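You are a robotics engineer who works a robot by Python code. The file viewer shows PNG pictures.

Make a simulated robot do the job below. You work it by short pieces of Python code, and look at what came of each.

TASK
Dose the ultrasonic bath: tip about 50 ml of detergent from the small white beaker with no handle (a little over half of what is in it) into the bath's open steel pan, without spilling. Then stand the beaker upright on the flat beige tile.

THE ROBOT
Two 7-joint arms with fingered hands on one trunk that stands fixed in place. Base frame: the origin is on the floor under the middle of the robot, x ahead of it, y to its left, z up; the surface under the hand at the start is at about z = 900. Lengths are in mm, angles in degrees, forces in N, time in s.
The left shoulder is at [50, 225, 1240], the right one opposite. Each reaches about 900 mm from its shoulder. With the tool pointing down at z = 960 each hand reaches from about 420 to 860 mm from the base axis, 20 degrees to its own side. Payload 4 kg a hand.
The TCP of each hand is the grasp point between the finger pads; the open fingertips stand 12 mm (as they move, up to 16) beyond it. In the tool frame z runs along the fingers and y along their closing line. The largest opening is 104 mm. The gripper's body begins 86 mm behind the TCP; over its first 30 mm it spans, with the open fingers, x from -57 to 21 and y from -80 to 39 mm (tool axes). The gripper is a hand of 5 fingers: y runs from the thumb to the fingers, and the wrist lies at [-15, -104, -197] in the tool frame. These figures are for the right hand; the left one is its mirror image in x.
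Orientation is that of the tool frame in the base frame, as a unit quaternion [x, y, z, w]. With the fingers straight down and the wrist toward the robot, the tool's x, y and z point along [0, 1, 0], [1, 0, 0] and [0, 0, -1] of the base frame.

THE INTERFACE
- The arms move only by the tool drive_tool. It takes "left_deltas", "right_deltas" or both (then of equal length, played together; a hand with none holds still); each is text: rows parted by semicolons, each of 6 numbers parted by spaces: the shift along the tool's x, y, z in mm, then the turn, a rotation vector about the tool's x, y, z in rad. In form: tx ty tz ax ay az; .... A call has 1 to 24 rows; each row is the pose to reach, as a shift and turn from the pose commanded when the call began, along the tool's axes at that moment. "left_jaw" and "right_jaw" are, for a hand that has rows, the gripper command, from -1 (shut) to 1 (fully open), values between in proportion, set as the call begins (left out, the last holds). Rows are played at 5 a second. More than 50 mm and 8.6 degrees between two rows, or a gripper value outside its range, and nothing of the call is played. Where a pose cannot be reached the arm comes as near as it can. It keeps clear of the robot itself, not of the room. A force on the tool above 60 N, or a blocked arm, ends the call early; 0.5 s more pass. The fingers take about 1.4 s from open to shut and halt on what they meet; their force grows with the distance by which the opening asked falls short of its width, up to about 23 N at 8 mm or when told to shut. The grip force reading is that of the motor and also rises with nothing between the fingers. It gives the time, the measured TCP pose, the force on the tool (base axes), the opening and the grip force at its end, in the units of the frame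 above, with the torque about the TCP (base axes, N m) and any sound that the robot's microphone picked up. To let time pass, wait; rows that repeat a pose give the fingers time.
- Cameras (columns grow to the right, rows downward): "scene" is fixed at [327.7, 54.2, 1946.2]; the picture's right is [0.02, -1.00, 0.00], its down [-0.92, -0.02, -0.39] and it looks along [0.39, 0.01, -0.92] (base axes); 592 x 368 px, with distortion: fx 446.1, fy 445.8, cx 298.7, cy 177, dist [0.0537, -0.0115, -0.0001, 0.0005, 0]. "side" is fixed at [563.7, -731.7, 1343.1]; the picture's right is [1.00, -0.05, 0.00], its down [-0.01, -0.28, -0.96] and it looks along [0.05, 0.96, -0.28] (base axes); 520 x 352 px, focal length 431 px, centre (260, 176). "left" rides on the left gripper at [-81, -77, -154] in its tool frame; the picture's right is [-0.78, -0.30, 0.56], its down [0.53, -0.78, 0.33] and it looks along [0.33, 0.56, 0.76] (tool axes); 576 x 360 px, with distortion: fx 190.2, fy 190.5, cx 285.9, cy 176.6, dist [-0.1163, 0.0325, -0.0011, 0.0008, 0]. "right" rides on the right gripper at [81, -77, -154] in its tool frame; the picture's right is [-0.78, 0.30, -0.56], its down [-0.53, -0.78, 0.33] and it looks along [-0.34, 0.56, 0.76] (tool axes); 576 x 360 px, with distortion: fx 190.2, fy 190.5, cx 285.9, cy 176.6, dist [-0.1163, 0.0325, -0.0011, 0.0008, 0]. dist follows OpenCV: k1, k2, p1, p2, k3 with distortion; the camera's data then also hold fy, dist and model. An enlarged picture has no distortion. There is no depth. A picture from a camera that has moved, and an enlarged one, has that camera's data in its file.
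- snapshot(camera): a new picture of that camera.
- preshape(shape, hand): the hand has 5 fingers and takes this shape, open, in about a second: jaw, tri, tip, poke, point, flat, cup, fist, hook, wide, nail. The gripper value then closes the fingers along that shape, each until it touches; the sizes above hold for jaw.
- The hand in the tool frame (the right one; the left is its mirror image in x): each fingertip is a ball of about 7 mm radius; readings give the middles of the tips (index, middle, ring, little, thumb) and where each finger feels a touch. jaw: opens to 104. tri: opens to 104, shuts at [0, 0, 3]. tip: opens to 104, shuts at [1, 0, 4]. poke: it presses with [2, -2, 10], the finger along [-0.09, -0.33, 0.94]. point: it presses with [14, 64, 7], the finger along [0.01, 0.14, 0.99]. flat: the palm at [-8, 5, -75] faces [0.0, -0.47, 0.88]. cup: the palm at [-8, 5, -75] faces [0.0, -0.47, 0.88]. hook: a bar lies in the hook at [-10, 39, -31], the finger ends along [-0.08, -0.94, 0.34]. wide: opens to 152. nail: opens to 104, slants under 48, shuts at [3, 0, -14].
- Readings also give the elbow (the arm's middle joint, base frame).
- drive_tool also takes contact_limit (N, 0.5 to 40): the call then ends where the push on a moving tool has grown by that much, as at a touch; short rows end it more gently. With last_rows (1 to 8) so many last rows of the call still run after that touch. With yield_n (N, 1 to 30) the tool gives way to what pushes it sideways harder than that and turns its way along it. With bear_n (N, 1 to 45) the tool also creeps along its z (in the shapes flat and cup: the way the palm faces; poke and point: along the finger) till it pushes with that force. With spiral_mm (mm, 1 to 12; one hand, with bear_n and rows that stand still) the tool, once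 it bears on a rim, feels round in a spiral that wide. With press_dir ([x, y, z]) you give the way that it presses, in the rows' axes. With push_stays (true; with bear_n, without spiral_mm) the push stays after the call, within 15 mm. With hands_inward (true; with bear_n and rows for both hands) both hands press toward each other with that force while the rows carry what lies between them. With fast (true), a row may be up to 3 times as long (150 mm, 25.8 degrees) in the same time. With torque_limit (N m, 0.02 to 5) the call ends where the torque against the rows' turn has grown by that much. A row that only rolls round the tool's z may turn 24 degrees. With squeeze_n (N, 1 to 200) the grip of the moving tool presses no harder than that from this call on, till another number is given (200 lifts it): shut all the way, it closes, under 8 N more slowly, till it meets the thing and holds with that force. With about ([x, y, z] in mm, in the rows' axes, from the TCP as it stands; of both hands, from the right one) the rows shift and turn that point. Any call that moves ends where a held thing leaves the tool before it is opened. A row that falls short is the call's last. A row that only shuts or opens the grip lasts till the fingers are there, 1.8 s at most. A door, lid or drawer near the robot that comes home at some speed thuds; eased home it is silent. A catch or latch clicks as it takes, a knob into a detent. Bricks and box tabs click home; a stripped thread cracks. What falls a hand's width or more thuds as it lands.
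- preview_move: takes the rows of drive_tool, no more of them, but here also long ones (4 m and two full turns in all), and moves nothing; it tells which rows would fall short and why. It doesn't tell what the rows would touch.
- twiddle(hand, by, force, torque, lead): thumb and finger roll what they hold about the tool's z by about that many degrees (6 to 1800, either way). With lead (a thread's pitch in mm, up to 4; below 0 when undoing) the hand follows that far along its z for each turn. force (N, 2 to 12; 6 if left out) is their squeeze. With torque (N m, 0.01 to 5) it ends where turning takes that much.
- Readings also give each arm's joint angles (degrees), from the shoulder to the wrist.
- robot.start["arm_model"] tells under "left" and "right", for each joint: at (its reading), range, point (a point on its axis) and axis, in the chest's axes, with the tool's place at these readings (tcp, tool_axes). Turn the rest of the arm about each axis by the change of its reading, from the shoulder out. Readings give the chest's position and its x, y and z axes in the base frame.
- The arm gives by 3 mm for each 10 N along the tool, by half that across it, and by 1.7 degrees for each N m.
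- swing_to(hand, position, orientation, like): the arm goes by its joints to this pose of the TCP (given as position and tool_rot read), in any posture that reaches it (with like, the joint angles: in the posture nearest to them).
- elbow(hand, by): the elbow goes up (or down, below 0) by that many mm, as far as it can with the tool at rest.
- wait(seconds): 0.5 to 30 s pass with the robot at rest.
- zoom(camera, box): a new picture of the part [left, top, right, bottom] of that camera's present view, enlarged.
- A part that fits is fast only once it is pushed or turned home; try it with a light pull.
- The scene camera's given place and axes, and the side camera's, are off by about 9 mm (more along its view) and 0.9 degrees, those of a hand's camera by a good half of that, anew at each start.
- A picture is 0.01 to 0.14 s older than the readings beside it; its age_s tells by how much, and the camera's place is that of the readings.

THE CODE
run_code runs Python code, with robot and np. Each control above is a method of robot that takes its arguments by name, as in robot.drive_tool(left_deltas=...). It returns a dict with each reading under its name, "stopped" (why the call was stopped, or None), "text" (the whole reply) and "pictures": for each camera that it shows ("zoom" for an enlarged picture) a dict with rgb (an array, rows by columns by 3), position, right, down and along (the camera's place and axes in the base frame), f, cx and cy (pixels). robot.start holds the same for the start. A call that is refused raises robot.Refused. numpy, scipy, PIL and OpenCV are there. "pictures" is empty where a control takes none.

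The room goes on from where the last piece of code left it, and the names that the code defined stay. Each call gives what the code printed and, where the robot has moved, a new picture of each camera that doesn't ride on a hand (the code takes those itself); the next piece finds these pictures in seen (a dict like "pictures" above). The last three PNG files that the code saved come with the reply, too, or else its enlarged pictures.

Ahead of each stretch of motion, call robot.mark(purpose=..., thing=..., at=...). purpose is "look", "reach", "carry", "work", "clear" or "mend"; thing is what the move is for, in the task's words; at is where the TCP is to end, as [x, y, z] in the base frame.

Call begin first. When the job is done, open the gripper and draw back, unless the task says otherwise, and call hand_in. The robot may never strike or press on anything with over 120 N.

Request:
begin()

```text
The code runs in /workdir/runs/start0.
clock: 0.0
left_position: [461.5, 263.4, 1239.4]
left_tool_rot: [0.674, 0.739, -0.001, 0.0]
left_force: [0.0, 0.0, 0.2]
left_torque: [-0.01, 0.01, -0.02]
left_finger_gap: 103.6
left_gripper_force: 0.1
left_shape: jaw
left_fingertips: [[-6.5, 57.4, 3.6], [11.1, 58.6, 4.5], [27.8, 60.4, 0.1], [43.5, 56.7, -19.0], [-0.7, -59.5, 1.9]]
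left_joint angles: [101.8, 62.9, -65.4, 121.6, -100.3, 100.1, -120.3]
left_elbow: [219.8, 527.1, 1284.1]
right_position: [607.6, -175.1, 1315.1]
right_tool_rot: [0.674, 0.739, 0.0, -0.001]
right_force: [0.2, 0.6, -0.1]
right_torque: [0.02, -0.01, 0.02]
right_finger_gap: 103.6
right_gripper_force: 0.1
right_shape: jaw
right_fingertips: [[5.9, 57.9, 3.5], [-10.8, 58.4, 4.6], [-28.0, 59.1, 0.2], [-43.1, 56.6, -18.8], [0.3, -58.2, 1.7]]
right_joint angles: [109.5, 36.6, -72.3, 84.5, 77.7, -93.3, 41.0]
right_elbow: [324.9, -419.5, 1345.8]
chest position: [-0.4, 0.5, 1239.6]
chest axes: [[1.0, 0.0, 0.0], [0.0, 1.0, 0.0], [0.0, 0.0, 1.0]]
at 0 s; pictures: scene, side
```

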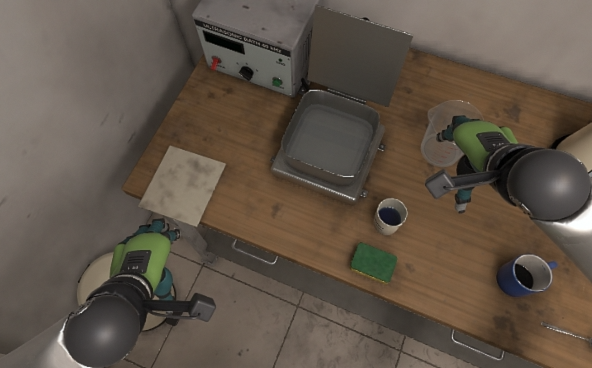

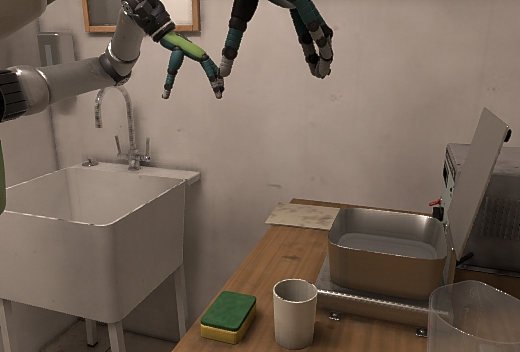

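```python
from PIL import Image
import cv2
print(robot.start.keys())
print(robot.start['arm_model'])
P=robot.start['pictures']
for k,v in P.items(): print(k,{a:b for a,b in v.items() if a!='rgb'})
z1=robot.zoom(camera='scene',box=[350,180,430,250])
z2=robot.zoom(camera='side',box=[250,265,340,352])
z3=robot.zoom(camera='scene',box=[255,70,405,220])
for z in (z1,z2,z3): print({a:b for a,b in z['pictures']['zoom'].items() if a!='rgb'}, z['pictures']['zoom']['rgb'].shape)
```

```text
dict_keys(['stopped', 'text', 'clock', 'left_position', 'left_tool_rot', 'left_force', 'left_torque', 'left_finger_gap', 'left_gripper_force', 'left_shape', 'left_fingertips', 'left_joint angles', 'left_elbow', 'right_position', 'right_tool_rot', 'right_force', 'right_torque', 'right_finger_gap', 'right_gripper_force', 'right_shape', 'right_fingertips', 'right_joint angles', 'right_elbow', 'chest position', 'chest axes', 'pictures', 'arm_model'])
{'left': {'at': [101.77, 62.89, -65.37, 121.55, -100.3, 100.09, -120.29], 'range': [[-66.0, 170.0], [-23.0, 147.0], [-147.0, 147.0], [2.0, 144.0], [-164.0, 164.0], [-115.0, 115.0], [-172.0, 172.0]], 'point': [[50.0, 155.0, 0.0], [50.0, 225.0, 0.0], [96.8, 318.5, 9.8], [220.3, 528.3, 44.0], [274.3, 452.6, 98.0], [357.1, 268.9, 196.7], [390.1, 271.9, 152.7]], 'axis': [[0.0, -1.0, 0.0], [-0.2041, 0.0, 0.979], [-0.4461, -0.8902, -0.093], [0.5486, -0.1899, -0.8142], [-0.3692, 0.8188, -0.4397], [0.64, 0.5671, 0.5185], [-0.5988, -0.0548, 0.799]], 'slides': [False, False, False, False, False, False, False], 'tcp': [462.4, 263.4, -0.6], 'tool_axes': [[-0.093, 0.9957, -0.0014], [0.9957, 0.093, -0.0006], [-0.0005, -0.0014, -1.0]]}, 'right': {'at': [109.54, 36.59, -72.33, 84.48, 77.74, -93.29, 41.04], 'range': [[-66.0, 170.0], [-23.0, 147.0], [-147.0, 147.0], [2.0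, 144.0], [-164.0, 164.0], [-115.0, 115.0], [-172.0, 172.0]], 'point': [[50.0, -155.0, 0.0], [50.0, -225.0, 0.0], [129.5, -287.6, 28.2], [323.5, -418.3, 103.5], [391.0, -357.3, 160.7], [504.3, -199.3, 272.8], [537.2, -196.2, 228.8]], 'axis': [[0.0, -1.0, 0.0], [0.3344, 0.0, -0.9424], [0.7567, -0.5961, 0.2685], [-0.4891, -0.2437, 0.8375], [0.5045, 0.7042, 0.4996], [0.5914, -0.7034, 0.3942], [0.599, 0.0559, -0.7988]], 'slides': [False, False, False, False, False, False, False], 'tcp': [606.8, -174.6, 75.5], 'tool_axes': [[-0.0917, 0.9958, 0.001], [0.9958, 0.0917, -0.0003], [-0.0003, 0.001, -1.0]]}}
scene {'position': array([ 327.7,   54.2, 1946.2]), 'right': array([ 0.0244, -0.9997,  0.    ]), 'down': array([-0.9215, -0.0225, -0.3877]), 'along': array([ 0.3876,  0.0095, -0.9218]), 'f': 446.1, 'cx': 298.7, 'cy': 177.0, 'fy': 445.8, 'dist': array([ 0.0537, -0.0115, -0.0001,  0.0005,  0.    ]), 'model': 'radial', 'age_s': 0.128}
right {'position': array([ 522.5, -101.5, 1470.5]), 'right': array([ 0.3673, -0.7453,  0.5563]), 'down': array([-0.7241, -0.6045, -0.3319]), 'along': array([ 0.5837, -0.281 , -0.7618]), 'f': 190.2, 'cx': 285.9, 'cy': 176.6, 'fy': 190.5, 'dist': array([-0.1163,  0.0325, -0.0011,  0.0008,  0.    ]), 'model': 'radial', 'age_s': 0.141}
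left {'position': array([ 393.2,  175.7, 1394. ]), 'right': array([-0.223 , -0.8007, -0.556 ]), 'down': array([-0.8224,  0.4608, -0.3338]), 'along': array([ 0.5234,  0.3828, -0.7612]), 'f': 190.2, 'cx': 285.9, 'cy': 176.6, 'fy': 190.5, 'dist': array([-0.1163,  0.0325, -0.0011,  0.0008,  0.    ]), 'model': 'radial', 'age_s': 0.128}
side {'position': array([ 563.7, -731.7, 1343.1]), 'right': array([ 0.9986, -0.0526,  0.    ]), 'down': array([-0.0148, -0.2806, -0.9597]), 'along': array([ 0.0505,  0.9584, -0.281 ]), 'f': 430.7, 'cx': 260.0, 'cy': 176.0, 'age_s': 0.113}
{'position': array([ 327.7,   54.2, 1946.2]), 'right': array([ 0.0244, -0.9997,  0.    ]), 'down': array([-0.9215, -0.0225, -0.3877]), 'along': array([ 0.3876,  0.0095, -0.9218]), 'f': 2380.7, 'cx': -189.4, 'cy': -15.9, 'age_s': 0.128} (373, 592, 3)
{'position': array([ 563.7, -731.7, 1343.1]), 'right': array([ 0.9986, -0.0526,  0.    ]), 'down': array([-0.0148, -0.2806, -0.9597]), 'along': array([ 0.0505,  0.9584, -0.281 ]), 'f': 1742.8, 'cx': 118.4, 'cy': -360.1, 'age_s': 0.113} (352, 520, 3)
{'position': array([ 327.7,   54.2, 1946.2]), 'right': array([ 0.0244, -0.9997,  0.    ]), 'down': array([-0.9215, -0.0225, -0.3877]), 'along': array([ 0.3876,  0.0095, -0.9218]), 'f': 1112.6, 'cx': 218.2, 'cy': 265.9, 'age_s': 0.128} (373, 592, 3)
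at 0 s; pictures: 002_zoom.png, 003_zoom.png, 004_zoom.png
```

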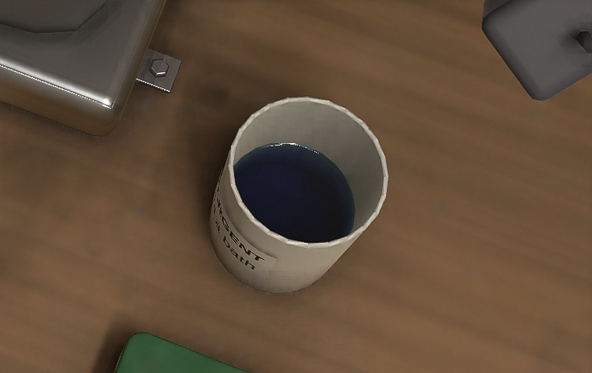

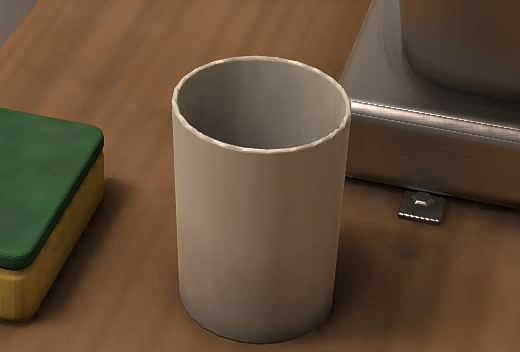

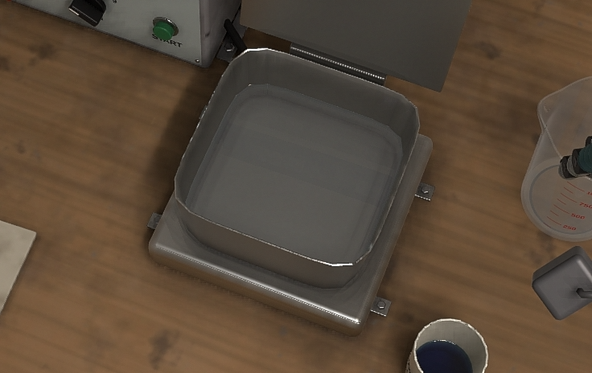

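```python
z4=robot.zoom(camera='side',box=[310,170,470,335])
z5=robot.zoom(camera='scene',box=[115,130,245,240])
z6=robot.zoom(camera='side',box=[250,185,360,240])
```

```text
at 0 s; pictures: 005_zoom.png, 006_zoom.png, 007_zoom.png
```

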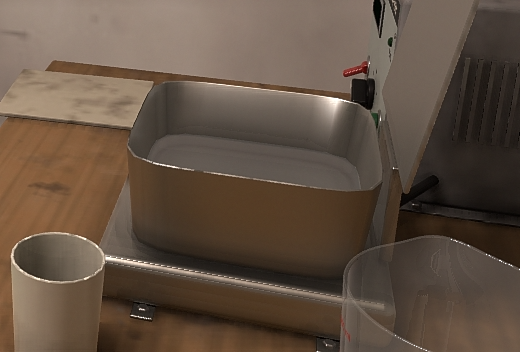

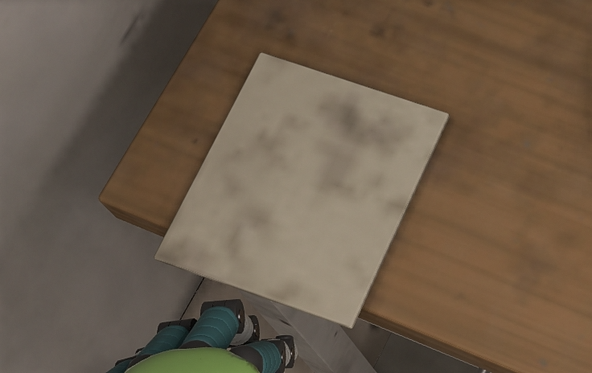

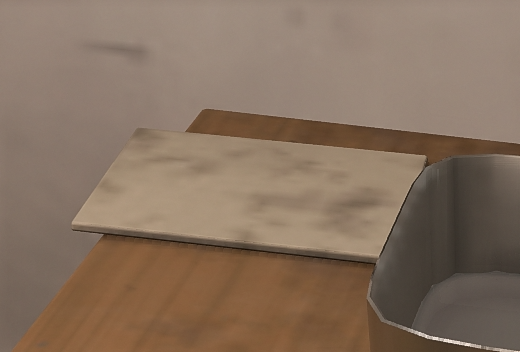

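```python
def save(p,name,s=2):
    im=Image.fromarray(p['rgb']); im=im.resize((im.width*s,im.height*s),Image.LANCZOS); im.save(name)
save(P['right'],'r.png'); save(P['left'],'l.png'); save(P['scene'],'s.png')
```

```text
at 0 s; pictures: r.png, l.png, s.png
```

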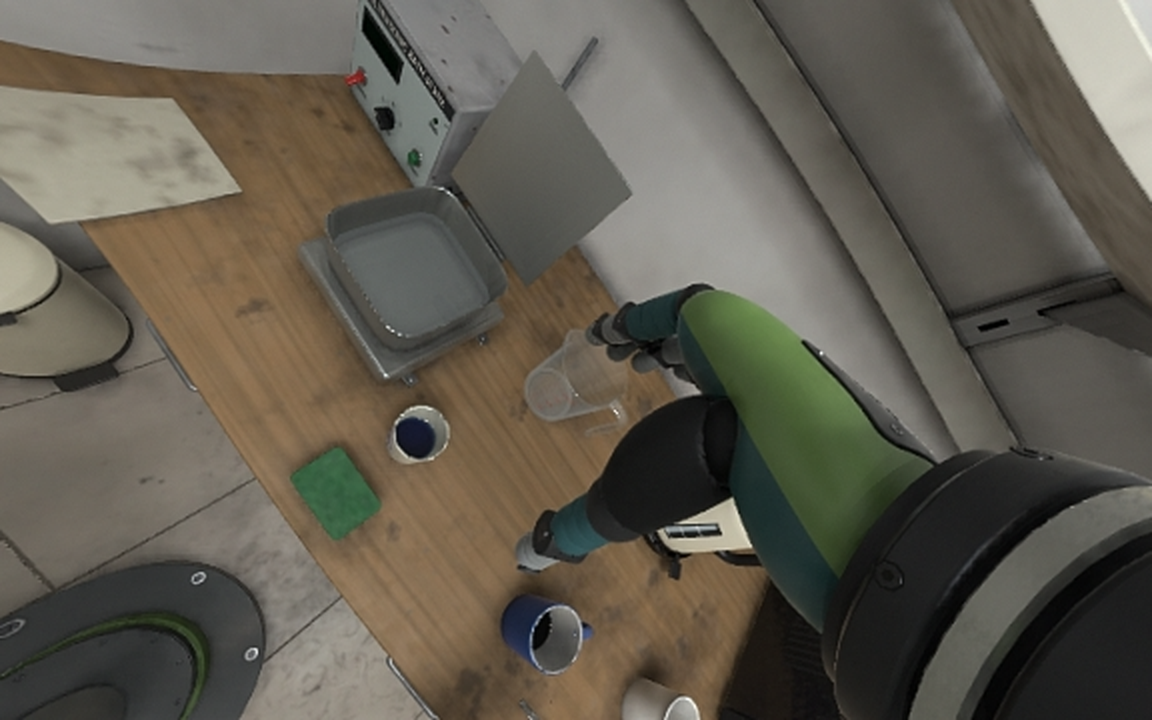

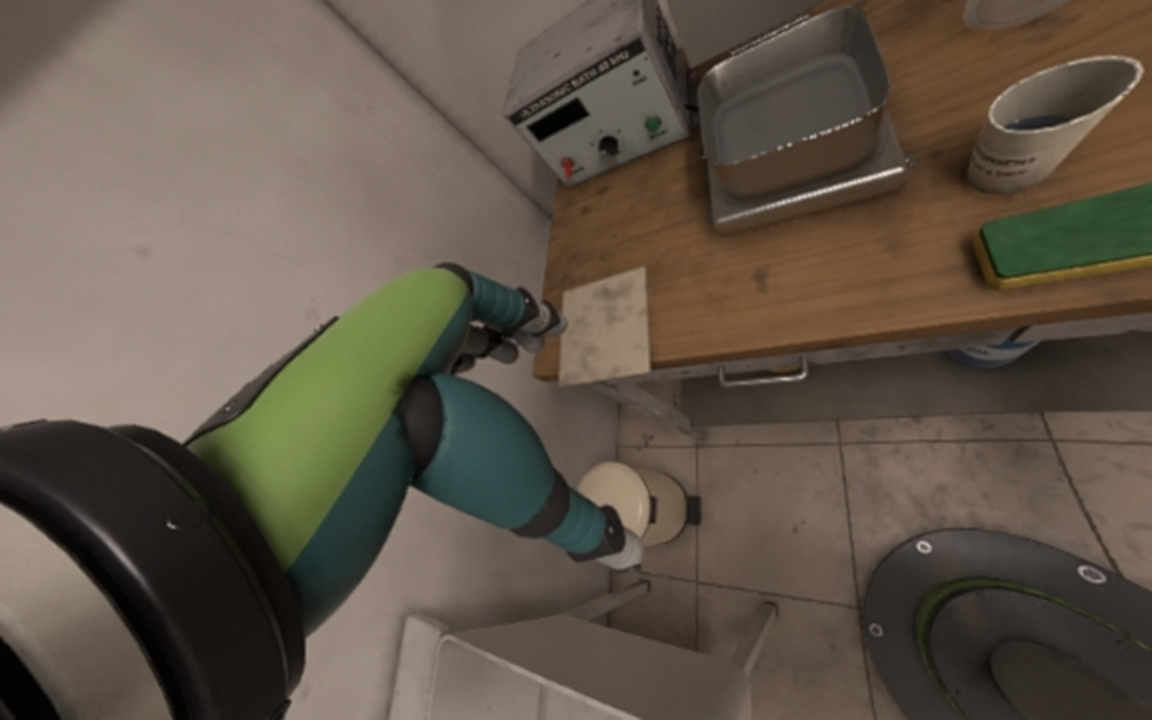

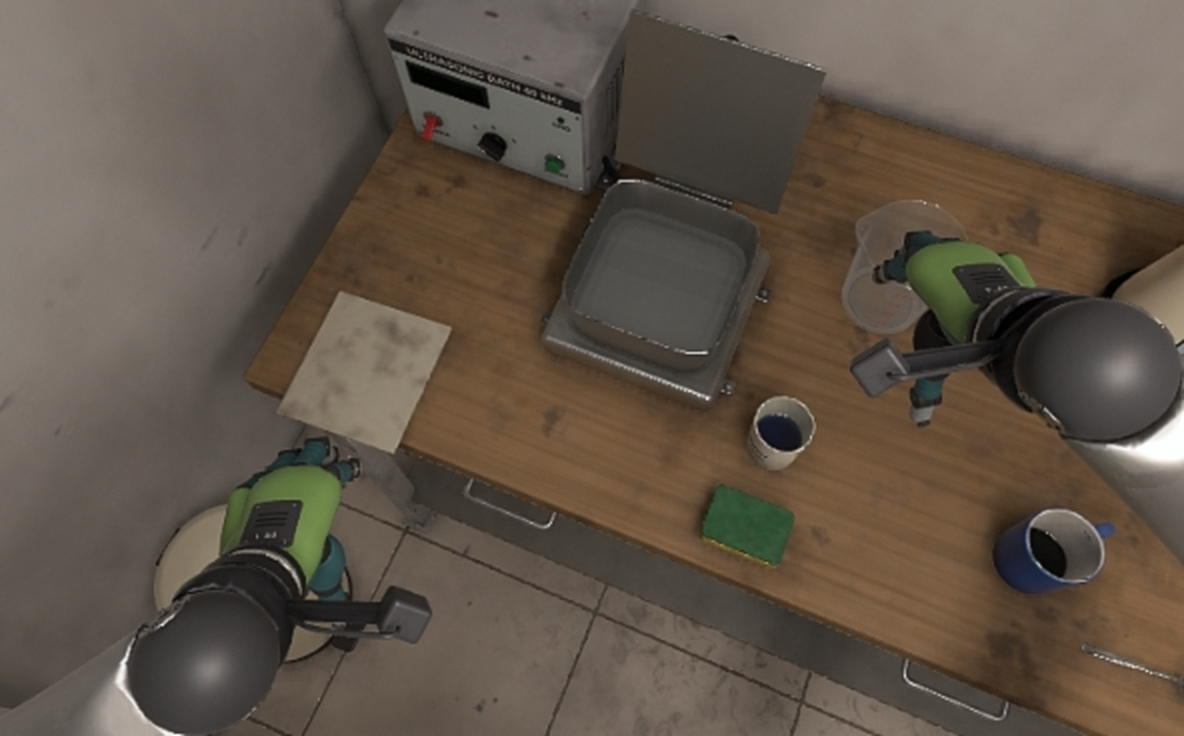

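```python
from scipy.spatial.transform import Rotation as Rot
from scipy.optimize import least_squares
np.set_printoptions(precision=2,suppress=True,linewidth=150)
def ray(p,u,v):
    K=np.array([[p['f'],0,p['cx']],[0,p.get('fy',p['f']),p['cy']],[0,0,1.]])
    if 'dist' in p:
        xy=cv2.undistortPointsIter(np.array([[[u,v]]],float),K,np.array(p['dist'],float),None,None,(3,100,1e-9))[0,0]
    else: xy=[(u-p['cx'])/p['f'],(v-p['cy'])/p['f']]
    d=xy[0]*np.array(p['right'])+xy[1]*np.array(p['down'])+np.array(p['along'])
    return np.array(p['position'],float),d/np.linalg.norm(d)
def proj(p,X):
    X=np.atleast_2d(X)-p['position']
    c=np.stack([X@p['right'],X@p['down'],X@p['along']],1)
    x,y=c[:,0]/c[:,2],c[:,1]/c[:,2]
    if 'dist' in p:
        k1,k2,p1,p2,k3=p['dist']; r2=x*x+y*y; s=1+k1*r2+k2*r2*r2+k3*r2**3
        x,y=x*s+2*p1*x*y+p2*(r2+2*x*x), y*s+p1*(r2+2*y*y)+2*p2*x*y
    return np.stack([x*p['f']+p['cx'],y*p.get('fy',p['f'])+p['cy']],1)
def onz(p,u,v,z):
    o,d=ray(p,u,v); return o+d*(z-o[2])/d[2]
def tri(rs):
    A=np.zeros((3,3));b=np.zeros(3)
    for o,d in rs:
        M=np.eye(3)-np.outer(d,d);A+=M;b+=M@o
    X=np.linalg.solve(A,b)
    return X,[round(float(np.linalg.norm(np.cross(X-o,d))),1) for o,d in rs]
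Z=lambda z:z['pictures']['zoom']
print('rim',tri([ray(Z(z1),308,170),ray(Z(z2),261,103)]))
print('rim',tri([ray(Z(z1),308,170),ray(Z(z2),261,103),ray(P['right'],422/2,433/2)]))
for nm,a,b in [('tile NL',(155,258),(136,129)),('tile NR',(353,326),(72,227)),('table corner',(99,198),(203,109)),('tile FL',(261,53),(427,155))]:
    print(nm,tri([ray(Z(z5),*a),ray(Z(z6),*b)]))
print('bolt1',tri([ray(Z(z3),380,305),ray(Z(z4),143,310)]))
print('bolt2',tri([ray(Z(z3),426,190),ray(Z(z4),328,345)]))
for h in ('left','right'):
    s=robot.start
    R=Rot.from_quat(s[h+'_tool_rot']).as_matrix()
    T=np.array(s[h+'_position'])+np.array(s[h+'_fingertips'])@R.T
    print(h,T,proj(P['scene'],T),proj(P['side'],T))
```

```text
rim (array([ 649.63, -148.24,  987.83]), [0.9, 0.9])
rim (array([ 649.62, -149.83,  988.61]), [1.9, 1.1, 1.8])
tile NL (array([678.6 , 453.19, 912.87]), [2.7, 2.7])
tile NR (array([630.61, 305.18, 910.52]), [1.4, 1.4])
table corner (array([726.56, 504.36, 907.01]), [3.2, 3.2])
tile FL (array([847.26, 399.5 , 911.78]), [4.0, 4.0])
bolt1 (array([726.29, -97.71, 906.42]), [0.2, 0.2])
bolt2 (array([ 855.96, -149.77,  906.63]), [0.0, 0.0])
left [[ 519.25  262.19 1235.72]
 [ 518.83  279.83 1234.8 ]
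 [ 519.09  296.63 1239.17]
 [ 513.99  311.95 1258.26]
 [ 402.31  257.24 1237.59]] [[174.13 234.74]
 [163.39 234.92]
 [152.24 233.84]
 [138.29 233.52]
 [166.43 309.38]] [[217.54  99.05]
 [217.68  98.62]
 [218.04  95.96]
 [215.93  87.17]
 [165.28  98.75]]
right [[ 664.71 -163.9  1311.53]
 [ 666.74 -180.49 1310.41]
 [ 669.02 -197.56 1314.78]
 [ 667.95 -212.85 1333.76]
 [ 549.62 -180.14 1313.48]] [[441.02 139.55]
 [451.24 138.94]
 [462.91 136.57]
 [477.32 131.56]
 [460.2  208.02]] [[314.79  75.28]
 [318.65  76.94]
 [323.21  74.1 ]
 [325.49  58.2 ]
 [225.4   74.69]]
at 0 s; pictures: none, as the robot has not moved
```

```python
from PIL import ImageDraw
def tips(s,h):
    R=Rot.from_quat(s[h+'_tool_rot']).as_matrix()
    return np.array(s[h+'_position'])+np.array(s[h+'_fingertips'])@R.T
def overlay(p,pts,name,s=2,col='red',r=2):
    im=Image.fromarray(p['rgb']); im=im.resize((im.width*s,im.height*s),Image.LANCZOS)
    d=ImageDraw.Draw(im)
    for u,v in proj(p,pts):
        u=(u+.5)*s-.5;v=(v+.5)*s-.5
        d.ellipse([u-r,v-r,u+r,v+r],fill=col)
    im.save(name)
za=robot.zoom(camera='side',box=[150,20,350,120])
zb=robot.zoom(camera='scene',box=[420,110,520,220])
zc=robot.zoom(camera='scene',box=[110,205,210,325])
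TT=np.vstack([tips(robot.start,'left'),tips(robot.start,'right')])
overlay(Z(za),TT,'a.png');overlay(Z(zb),TT,'b.png');overlay(Z(zc),TT,'c.png')
```

```text
at 0 s; pictures: a.png, b.png, c.png
```

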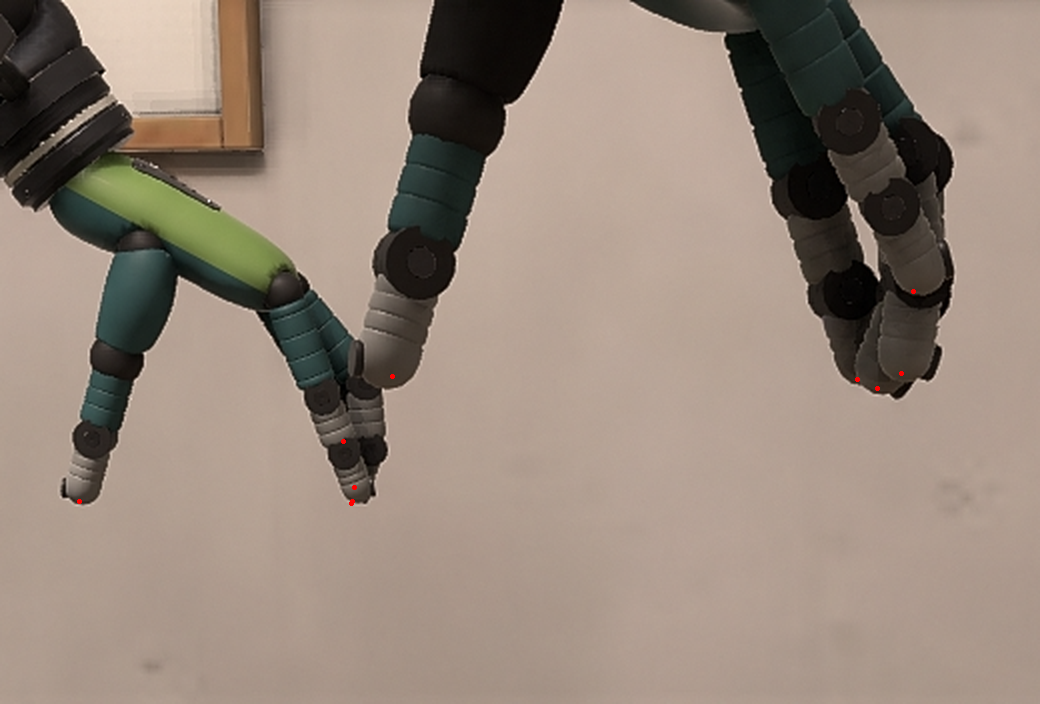

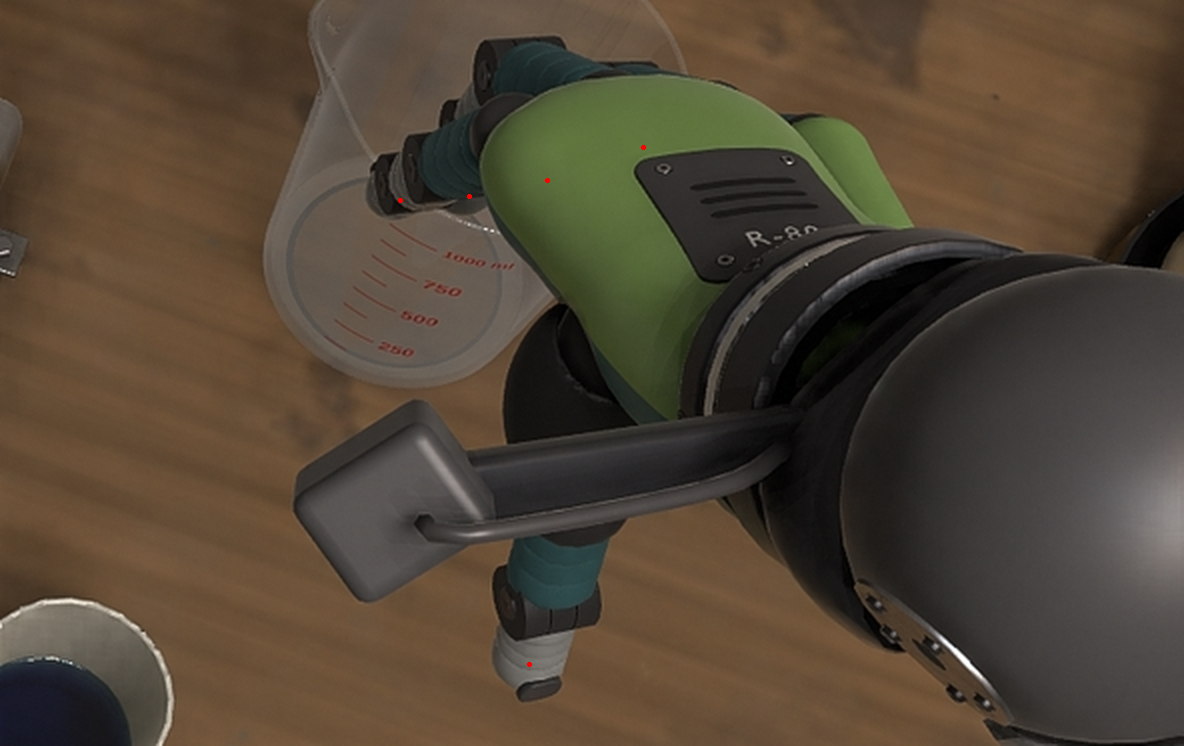

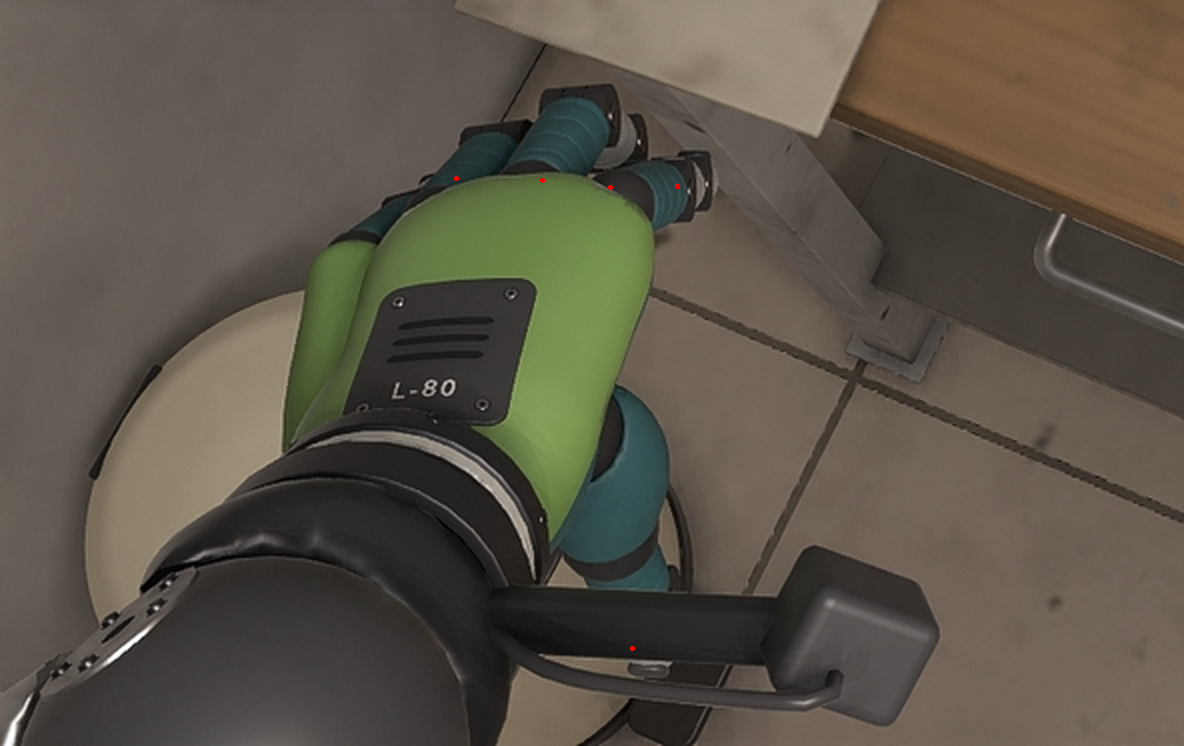

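```python
def show(p,name,s=2,gain=1.0,gamma=1.0):
    a=(255*np.clip(gain*(p['rgb']/255.)**gamma,0,1)).astype(np.uint8)
    im=Image.fromarray(a); im=im.resize((im.width*s,im.height*s),Image.BICUBIC); im.save(name)
show(Z(z1),'a.png',2,1.2,0.7); show(Z(z2),'b.png',2,1.2,0.8)
z7=robot.zoom(camera='right',box=[180,190,240,245])
show(Z(z7),'c.png',2,1.1,0.8)
print({a:b for a,b in Z(z7).items() if a!='rgb'})
```

```text
{'position': array([ 522.5, -101.5, 1470.5]), 'right': array([ 0.37, -0.75,  0.56]), 'down': array([-0.72, -0.6 , -0.33]), 'along': array([ 0.58, -0.28, -0.76]), 'f': 1165.7, 'cx': 771.6, 'cy': -83.1, 'age_s': 0.141}
at 0 s; pictures: a.png, b.png, c.png
```

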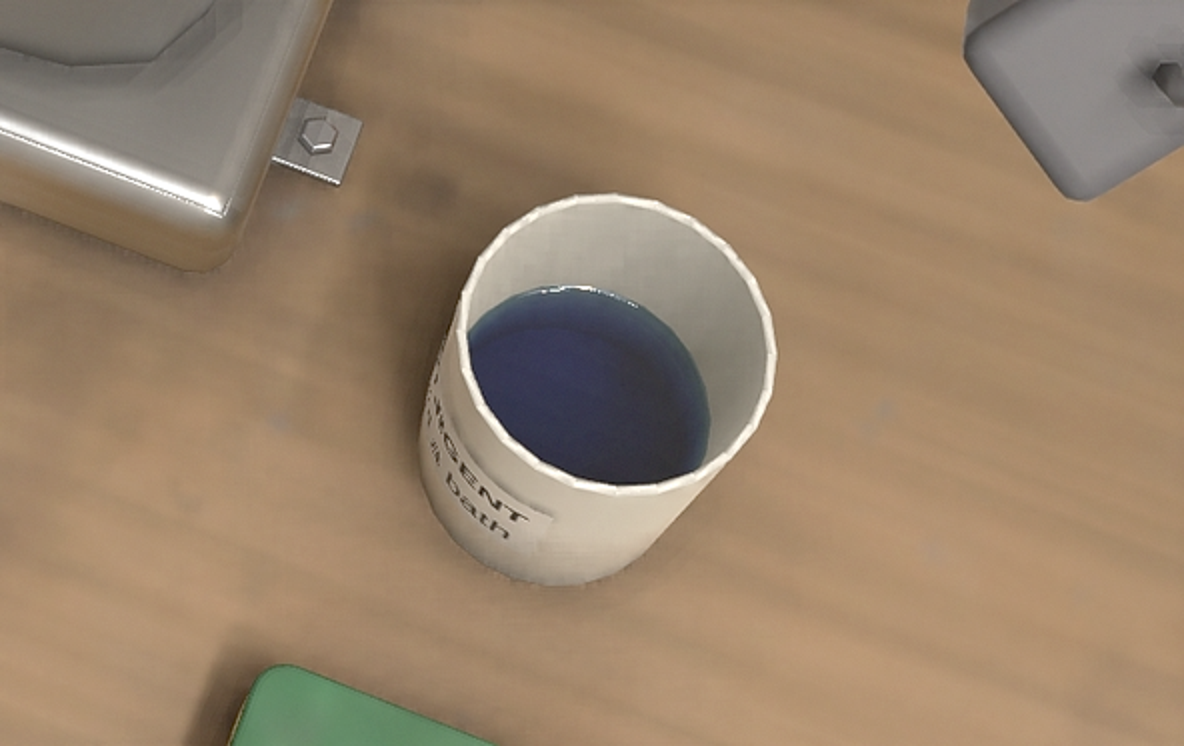

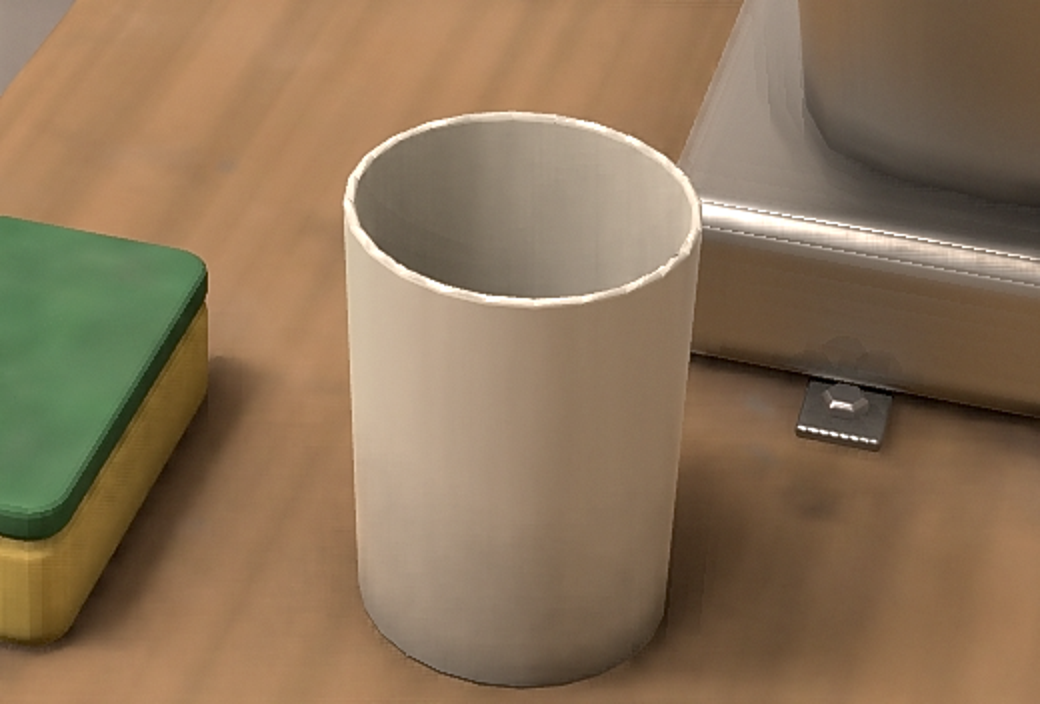

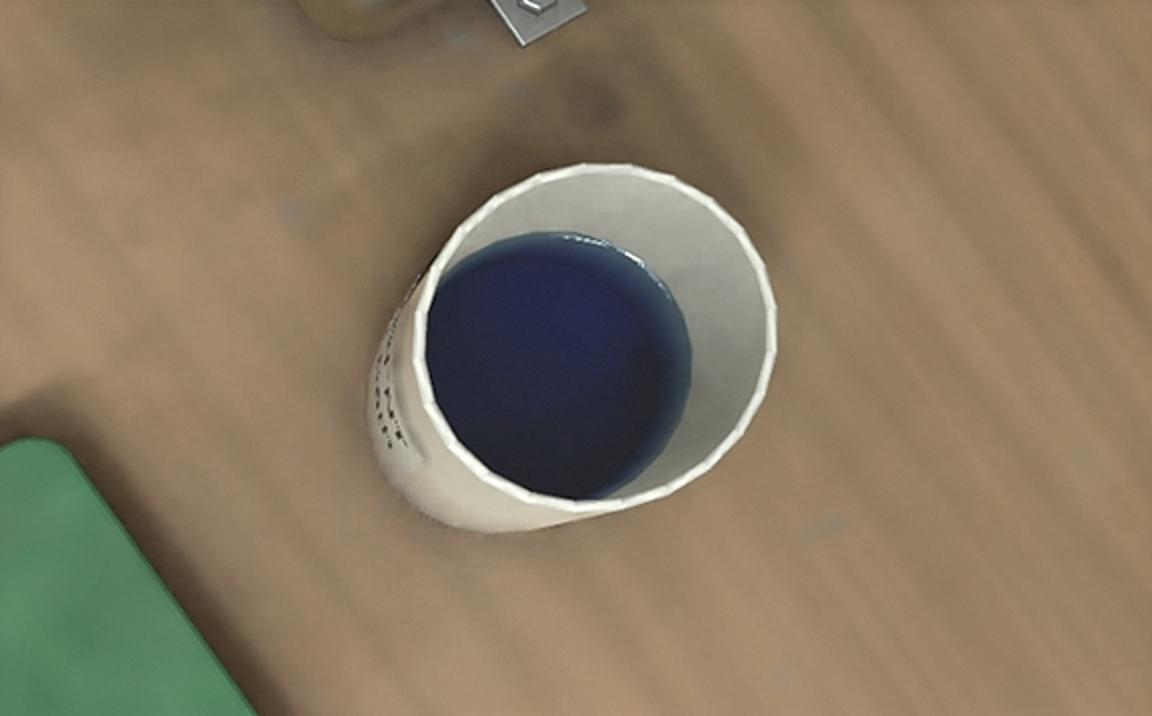

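```python
h2=lambda L:(np.array(L,float)+.5)/2-.5
obs={
'scene':(Z(z1),dict(
 rimo=h2([(613,193),(700,219),(757,280),(777,355),(755,430),(700,480),(620,496),(540,476),(476,412),(456,330),(475,258),(535,209)]),
 rimi=h2([(613,203),(695,227),(748,285),(767,355),(747,425),(697,471),(620,486),(545,467),(485,407),(467,330),(484,263),(540,218)]),
 bot=h2([(419,450),(429,505),(465,550),(510,577),(560,586),(605,577)]),
 liq=h2([(472,328),(510,298),(565,286),(620,296),(665,324),(697,367),(711,420),(706,455)]))),
'side':(Z(z2),dict(
 rimo=h2([(344,203),(372,150),(440,119),(515,111),(600,123),(670,158),(702,212),(678,262),(610,297),(530,307),(440,294),(375,257)]),
 bot=h2([(359,585),(378,630),(430,668),(520,688),(590,675),(645,645),(666,605)]))),
'right':(Z(z7),dict(
 rimo=h2([(605,163),(680,178),(750,236),(777,320),(757,410),(700,479),(590,514),(520,501),(440,440),(413,355),(437,258),(500,193)]),
 rimi=h2([(605,174),(676,188),(740,242),(766,320),(747,405),(693,469),(590,501),(525,490),(450,432),(426,355),(447,263),(507,203)]),
 bot=h2([(367,400),(378,460),(420,510),(485,533)]),
 liq=h2([(443,275),(490,245),(555,232),(620,248),(670,295),(692,365),(675,430),(640,472),(605,496)])))}
def res(x):
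    cx,cy,z0,H,ro,ri,rb,zl,rl=x[:9]; out=[]
    for i,(k,(p,o)) in enumerate(obs.items()):
        sh=x[9+2*i:11+2*i]
        for nm,pts in o.items():
            z,r={'rimo':(z0+H,ro),'rimi':(z0+H,ri),'bot':(z0,rb),'liq':(z0+zl,rl)}[nm]
            for u,v in pts:
                X=onz(p,u+sh[0]*p['f']/1000,v+sh[1]*p['f']/1000,z); out.append((np.hypot(X[0]-cx,X[1]-cy)-r)/0.3)
        out+=list(sh/8)
    out.append((rl-(rb+(ro-rb)*zl/H-(ro-ri)))/0.5)
    out.append((z0-900)/3)
    return np.array(out)
f=least_squares(res,[650,-149,900,85,33,31,30,33,29]+[0]*6)
print(f.x, np.std(f.fun)); print(np.sqrt(np.diag(np.linalg.inv(f.jac.T@f.jac))))
```

```text
[ 647.76 -149.19  894.96   85.36   34.13   31.92   29.69   37.37   29.43   -0.48    4.41   -1.42   11.1   -12.05    5.11] 0.9971710310242723
[1.11 1.06 1.6  0.27 0.07 0.08 0.16 0.71 0.15 1.24 1.21 1.66 1.6  2.86 2.4 ]
at 0 s; pictures: none, as the robot has not moved
```

```python
BH=85.0; 
def rin(z): return 27.4+4.4*z/BH
def vol_upright(l,tb): 
    zs=np.linspace(tb,l,400); return np.trapezoid(np.pi*rin(zs)**2,zs)/1000
def vol_tilt(th,tb):
    zs=np.linspace(tb,BH,800); r=rin(zs); t=np.tan(np.radians(th))
    x0=rin(BH)-(BH-zs)/t   # liquid where x> x0
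    c=np.clip(x0/r,-1,1); A=r*r*(np.arccos(c)-c*np.sqrt(1-c*c))
    return np.trapezoid(A,zs)/1000
for tb in (2,4,6):
    V0=vol_upright(37.3,tb); print(tb,round(V0,1),[(th,round(V0-vol_tilt(th,tb),1)) for th in (54,56,58,60,64,68,70,71,72,73,74,75,76)])
show(Z(z3),'a.png',2,1.2,0.7); show(Z(z4),'b.png',2,1.2,0.7)
z8=robot.zoom(camera='left',box=[330,0,576,154]); show(Z(z8),'c.png',2,1.1,0.8)
```

```text
2 89.6 [(54, np.float64(-14.7)), (56, np.float64(-6.2)), (58, np.float64(2.5)), (60, np.float64(11.1)), (64, np.float64(27.6)), (68, np.float64(42.9)), (70, np.float64(50.0)), (71, np.float64(53.3)), (72, np.float64(56.6)), (73, np.float64(59.8)), (74, np.float64(62.9)), (75, np.float64(65.9)), (76, np.float64(68.7))]
4 84.8 [(54, np.float64(-14.7)), (56, np.float64(-6.3)), (58, np.float64(2.1)), (60, np.float64(10.3)), (64, np.float64(26.1)), (68, np.float64(40.6)), (70, np.float64(47.4)), (71, np.float64(50.6)), (72, np.float64(53.7)), (73, np.float64(56.7)), (74, np.float64(59.6)), (75, np.float64(62.4)), (76, np.float64(65.1))]
6 80.0 [(54, np.float64(-14.7)), (56, np.float64(-6.6)), (58, np.float64(1.5)), (60, np.float64(9.4)), (64, np.float64(24.5)), (68, np.float64(38.3)), (70, np.float64(44.7)), (71, np.float64(47.7)), (72, np.float64(50.7)), (73, np.float64(53.5)), (74, np.float64(56.3)), (75, np.float64(58.9)), (76, np.float64(61.5))]
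at 0 s; pictures: a.png, b.png, c.png
```

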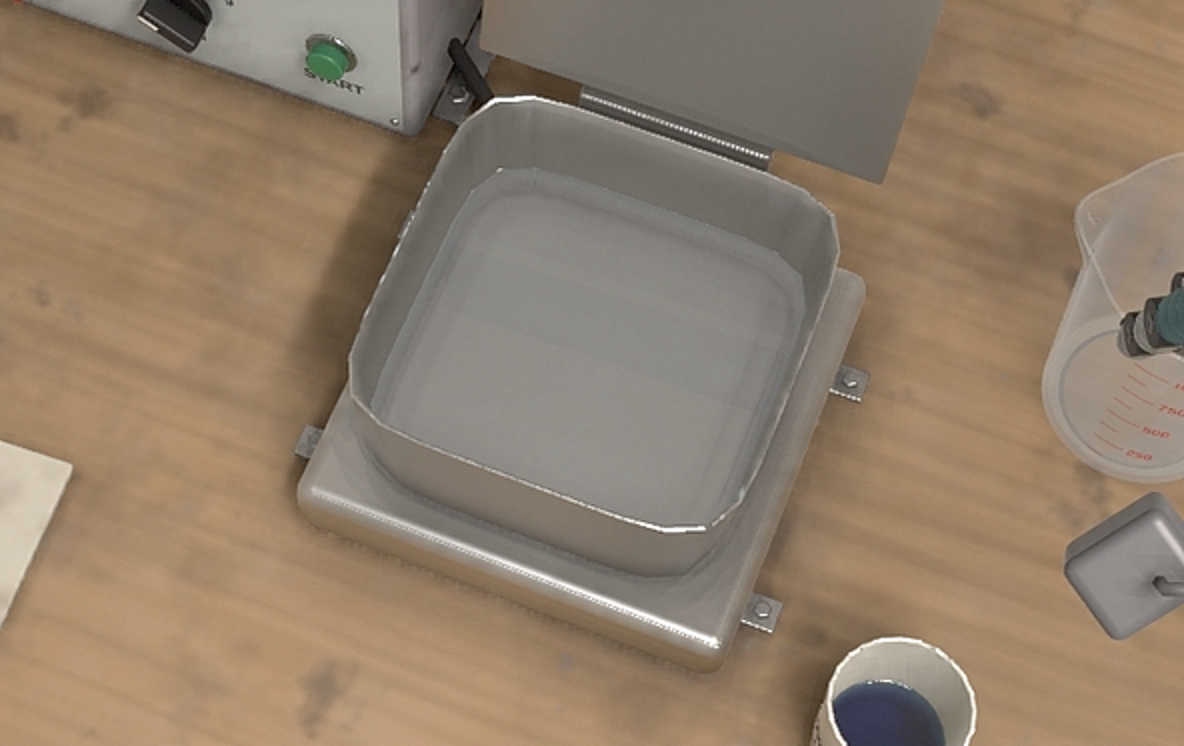

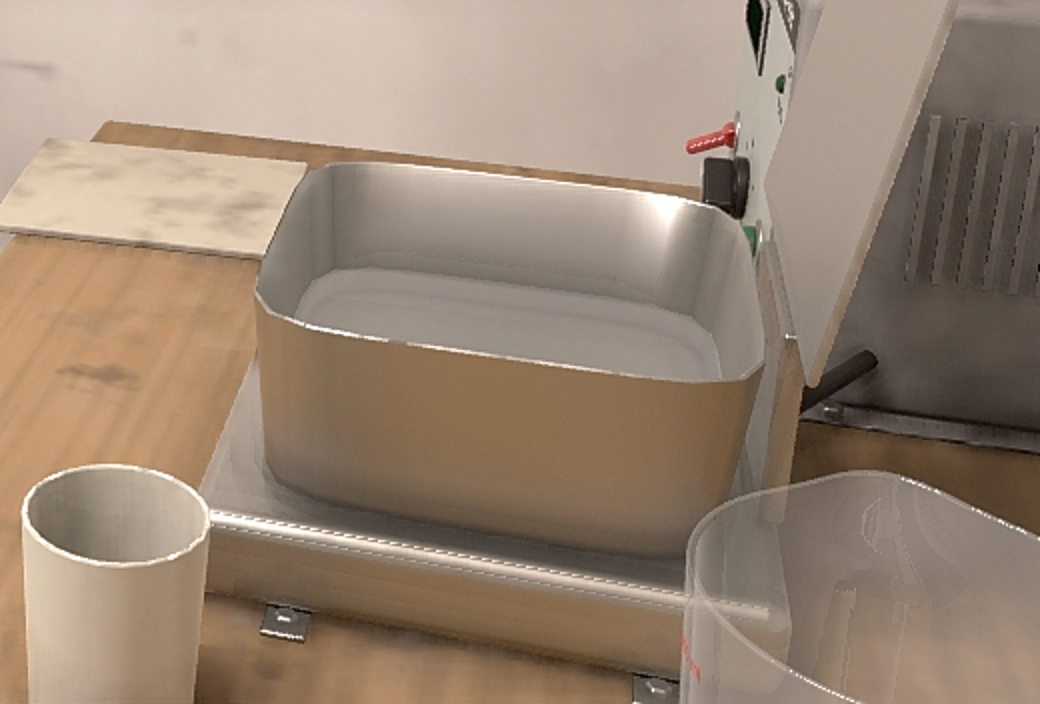

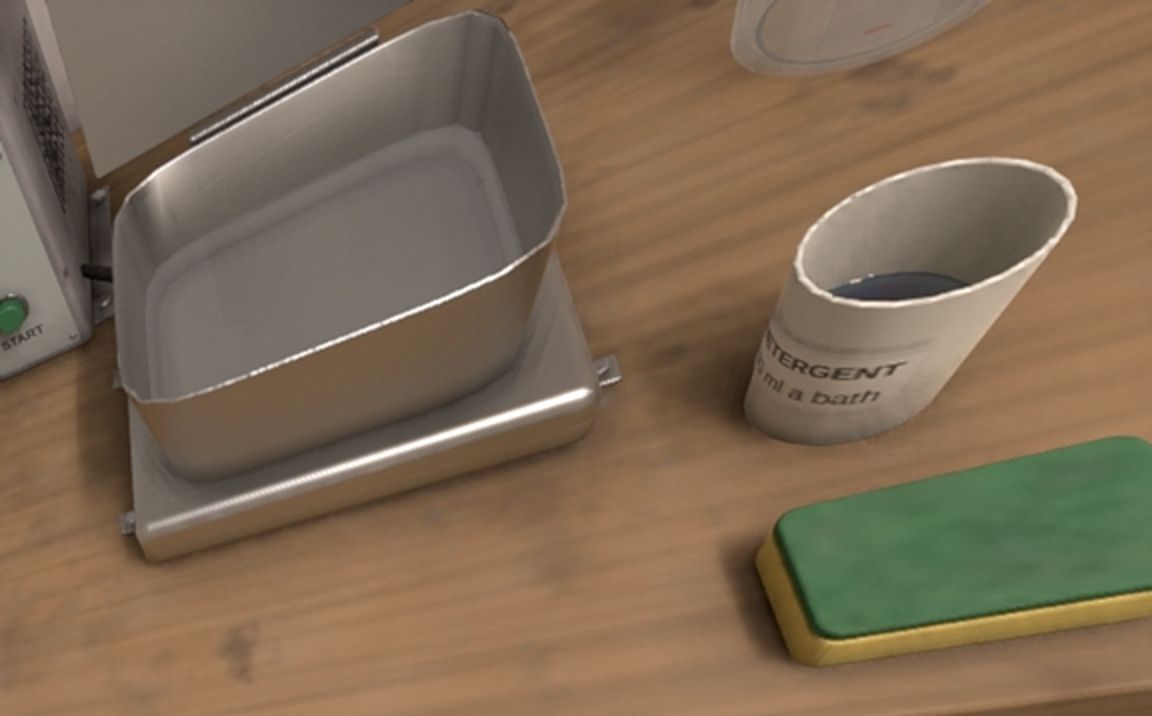

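```python
cams=['scene','side','left','right']
def corr(p,c):
    R=Rot.from_rotvec(np.radians(c[3:])).as_matrix(); q=dict(p)
    q['position']=np.array(p['position'])+c[:3]
    for k in ('right','down','along'): q[k]=R@np.array(p[k])
    return q
H2=lambda u,v:((u+.5)/2-.5,(v+.5)/2-.5)
F={
'rim':[('scene',Z(z1),H2(616,344)),('side',Z(z2),H2(523,207)),('right',Z(z7),H2(595,338)),('left',Z(z8),H2(930,234))],
'bolt1':[('scene',Z(z1),H2(318,133)),('side',Z(z2),H2(845,395)),('left',Z(z8),H2(610,370)),('right',P['right'],H2(409,380))],
'bolt2':[('scene',Z(z3),H2(850,379)),('side',Z(z4),H2(657,685)),('right',P['right'],H2(483,339))],
'tNL':[('scene',Z(z5),(155,258)),('side',Z(z6),(136,128)),('left',P['left'],H2(559,384))],
'tNR':[('scene',Z(z5),(353,325)),('side',Z(z6),(72,224)),('left',P['left'],H2(650,372)),('right',P['right'],H2(51,223))],
'tFL':[('scene',Z(z5),(261,53)),('side',Z(z6),(427,155)),('left',P['left'],H2(563,292)),('right',P['right'],H2(173,98))],
'tFR':[('scene',Z(z5),(448,114)),('left',P['left'],H2(645,267)),('right',P['right'],H2(241,191))],
'lidBR':[('scene',Z(z3),H2(882,182)),('side',Z(z4),H2(810,384)),('right',P['right'],H2(527,286))],
'lidBL':[('scene',Z(z3),H2(481,49)),('side',Z(z4),H2(766,185)),('left',Z(z8),H2(97,175))],
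'lidTR':[('scene',P['scene'],H2(824,71)),('right',P['right'],H2(632,192)),('side',P['side'],(510,128))],
'lidTL':[('scene',P['scene'],H2(632,13)),('right',P['right'],H2(534,51)),('side',P['side'],(485,107))],
'start':[('scene',Z(z3),H2(328,62)),('left',P['left'],H2(654,125)),('right',P['right'],H2(413,159))],
}
TL,TR=tips(robot.start,'left'),tips(robot.start,'right')
K=[('side',Z(za),H2(392,360),TR[4]),('side',Z(za),H2(82,487),TL[4]),('side',Z(za),H2(914,272),TR[3]),('side',Z(za),H2(904,357),TR[2]),
   ('scene',Z(zb),H2(530,662),TR[4]),('scene',Z(zb),H2(395,196),TR[0]),('scene',Z(zc),H2(690,188),TL[0])]
names=list(F)
X0=np.array([tri([ray(p,*uv) for c,p,uv in F[n]])[0] for n in names])
sig=np.array([[5,5,7,.6,.6,.6]]*2+[[3,3,3,.4,.4,.4]]*2)
def resb(x):
    C=x[:24].reshape(4,6); X=x[24:].reshape(-1,3); out=list((C/sig).ravel())
    for n,Xi in zip(names,X):
        for c,p,uv in F[n]:
            o,d=ray(corr(p,C[cams.index(c)]),*uv); e=np.cross(Xi-o,d); out+=list(e/(1.0 if p['f']>500 else 2.5))
    for c,p,uv,Xi in K:
        o,d=ray(corr(p,C[cams.index(c)]),*uv); out+=list(np.cross(Xi-o,d)/1.5)
    out.append((X[1,2]-X[2,2])/.5); 
    for i in (4,5,6): out.append((X[3,2]-X[i,2])/.7)
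    out.append((X[0,2]-X[1,2]-80.5)/1.5)
    return np.array(out)
fb=least_squares(resb,np.r_[np.zeros(24),X0.ravel()],loss='soft_l1')
CC=dict(zip(cams,fb.x[:24].reshape(4,6))); XX=dict(zip(names,fb.x[24:].reshape(-1,3)))
print(CC); 
for n in names: print(n,XX[n])
print(np.std(fb.fun))
cs=lambda p:corr(p,CC['scene']); cd=lambda p:corr(p,CC['side'])
# pan rim height: match outline in both views
ps=[(350,395),(378,423),(520,481),(660,528),(705,529),(742,500),(838,255),(833,217),(803,187),(535,97),(492,99),(462,126),(349,360)]
pd=[(256,291),(267,310),(308,329),(686,381),(740,379),(763,362),(750,250),(737,218),(706,203),(370,161),(326,164),(305,178)]
for z in (1000,1010,1015,1020):
    a=np.array([onz(cs(Z(z3)),*H2(*q),z) for q in ps]); b=np.array([onz(cd(Z(z4)),*H2(*q),z) for q in pd])
    Rb=Rot.from_euler('z',21.5,degrees=True).as_matrix()
    a=a@Rb.T;b=b@Rb.T; print(z,a.min(0),a.max(0),b.min(0),b.max(0))
```

```text
{'scene': array([-1.72,  1.15,  7.55,  0.13,  0.09, -0.35]), 'side': array([ 1.9 ,  4.03, -1.06, -0.32, -0.03,  0.19]), 'left': array([ 1.97,  1.21, -7.92,  0.15,  0.19,  0.34]), 'right': array([ 0.86,  0.25, -2.19,  0.04,  0.28,  0.45])}
rim [ 648.21 -149.06  985.67]
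bolt1 [724.98 -98.48 906.52]
bolt2 [ 855.2  -149.4   906.54]
tNL [680.1  460.12 905.08]
tNR [631.18 309.71 905.01]
tFL [849.53 404.72 905.09]
tFR [799.3  255.19 905.06]
lidBR [ 899.28 -146.19 1029.65]
lidBL [ 974.68   47.56 1028.12]
lidTR [ 938.25 -157.61 1235.74]
lidTL [1009.5    34.44 1238.14]
start [1009.89  128.01  963.1 ]
0.4385242353824322
1000 [ 690.11  200.79 1000.  ] [ 892.43  399.67 1000.  ] [ 676.66  241.02 1000.  ] [ 885.36  449.87 1000.  ]
1010 [ 685.84  200.47 1010.  ] [ 886.04  397.27 1010.  ] [ 680.06  220.24 1010.  ] [ 882.66  422.98 1010.  ]
1015 [ 683.71  200.32 1015.  ] [ 882.85  396.07 1015.  ] [ 681.76  209.85 1015.  ] [ 881.31  409.54 1015.  ]
1020 [ 681.58  200.16 1020.  ] [ 879.66  394.87 1020.  ] [ 683.46  199.46 1020.  ] [ 879.96  396.09 1020.  ]
at 0 s; pictures: none, as the robot has not moved
```

```python
z9=robot.zoom(camera='scene',box=[335,228,415,298]); z10=robot.zoom(camera='side',box=[190,280,280,352])
show(Z(z9),'a.png',2,1.2,0.7); show(Z(z10),'b.png',2,1.2,0.7)
print('base corner top',tri([ray(cs(Z(z1)),*H2(222,212)),ray(corr(Z(z8),CC['left']),*H2(588,398))]))
for q in [(205,272),(238,245),(0,203)]: print('base foot',onz(cs(Z(z1)),*H2(*q),900))
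for q in [(298,500),(715,670)]: print('base foot',onz(cs(Z(z3)),*H2(*q),900))
for q in [(715,486),(794,512),(780,562),(701,534)]: print('sponge',onz(cs(P['scene']),*H2(*q),930))
print('sponge corner',tri([ray(cs(P['scene']),*H2(793,514)),ray(cd(Z(z2)),*H2(55,515))]))
print('jug',onz(cs(P['scene']),*H2(885,290),900))
AM=robot.start['arm_model']['left']; CH=np.array([0,0,1240.])
def fk(q,full=False):
    R=np.eye(3);t=np.zeros(3);pts=[]
    for i in range(7):
        p=np.array(AM['point'][i]);a=np.array(AM['axis'][i]);a=a/np.linalg.norm(a)
        pts.append(R@p+t+CH)
        Ri=Rot.from_rotvec(a*np.radians(q[i]-AM['at'][i])).as_matrix()
        t=R@(p-Ri@p)+t; R=R@Ri
    T=R@np.array(AM['tcp'])+t+CH; Rt=R@np.array(AM['tool_axes']).T
    return (T,Rt,np.array(pts)) if full else (T,Rt)
print(fk(AM['at'],True))
```

```text
base corner top (array([696.33, -72.39, 931.07]), [0.2, 0.2])
base foot [692.8  -71.74 900.  ]
base foot [699.61 -79.66 900.  ]
base foot [709.09 -24.08 900.  ]
base foot [784.08 138.01 900.  ]
base foot [694.98 -74.56 900.  ]
sponge [590.32 -74.28 930.  ]
sponge [ 561.61 -164.04  930.  ]
sponge [ 504.41 -144.32  930.  ]
sponge [534.   -56.36 930.  ]
sponge corner (array([ 559.28, -162.7 ,  930.13]), [0.0, 0.0])
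jug [ 865.52 -308.75  900.  ]
(array([ 462.4,  263.4, 1239.4]), array([[-0.09,  1.  , -0.  ],
       [ 1.  ,  0.09, -0.  ],
       [-0.  , -0.  , -1.  ]]), array([[  50. ,  155. , 1240. ],
       [  50. ,  225. , 1240. ],
       [  96.8,  318.5, 1249.8],
       [ 220.3,  528.3, 1284. ],
       [ 274.3,  452.6, 1338. ],
       [ 357.1,  268.9, 1436.7],
       [ 390.1,  271.9, 1392.7]]))
at 0 s; pictures: a.png, b.png
```

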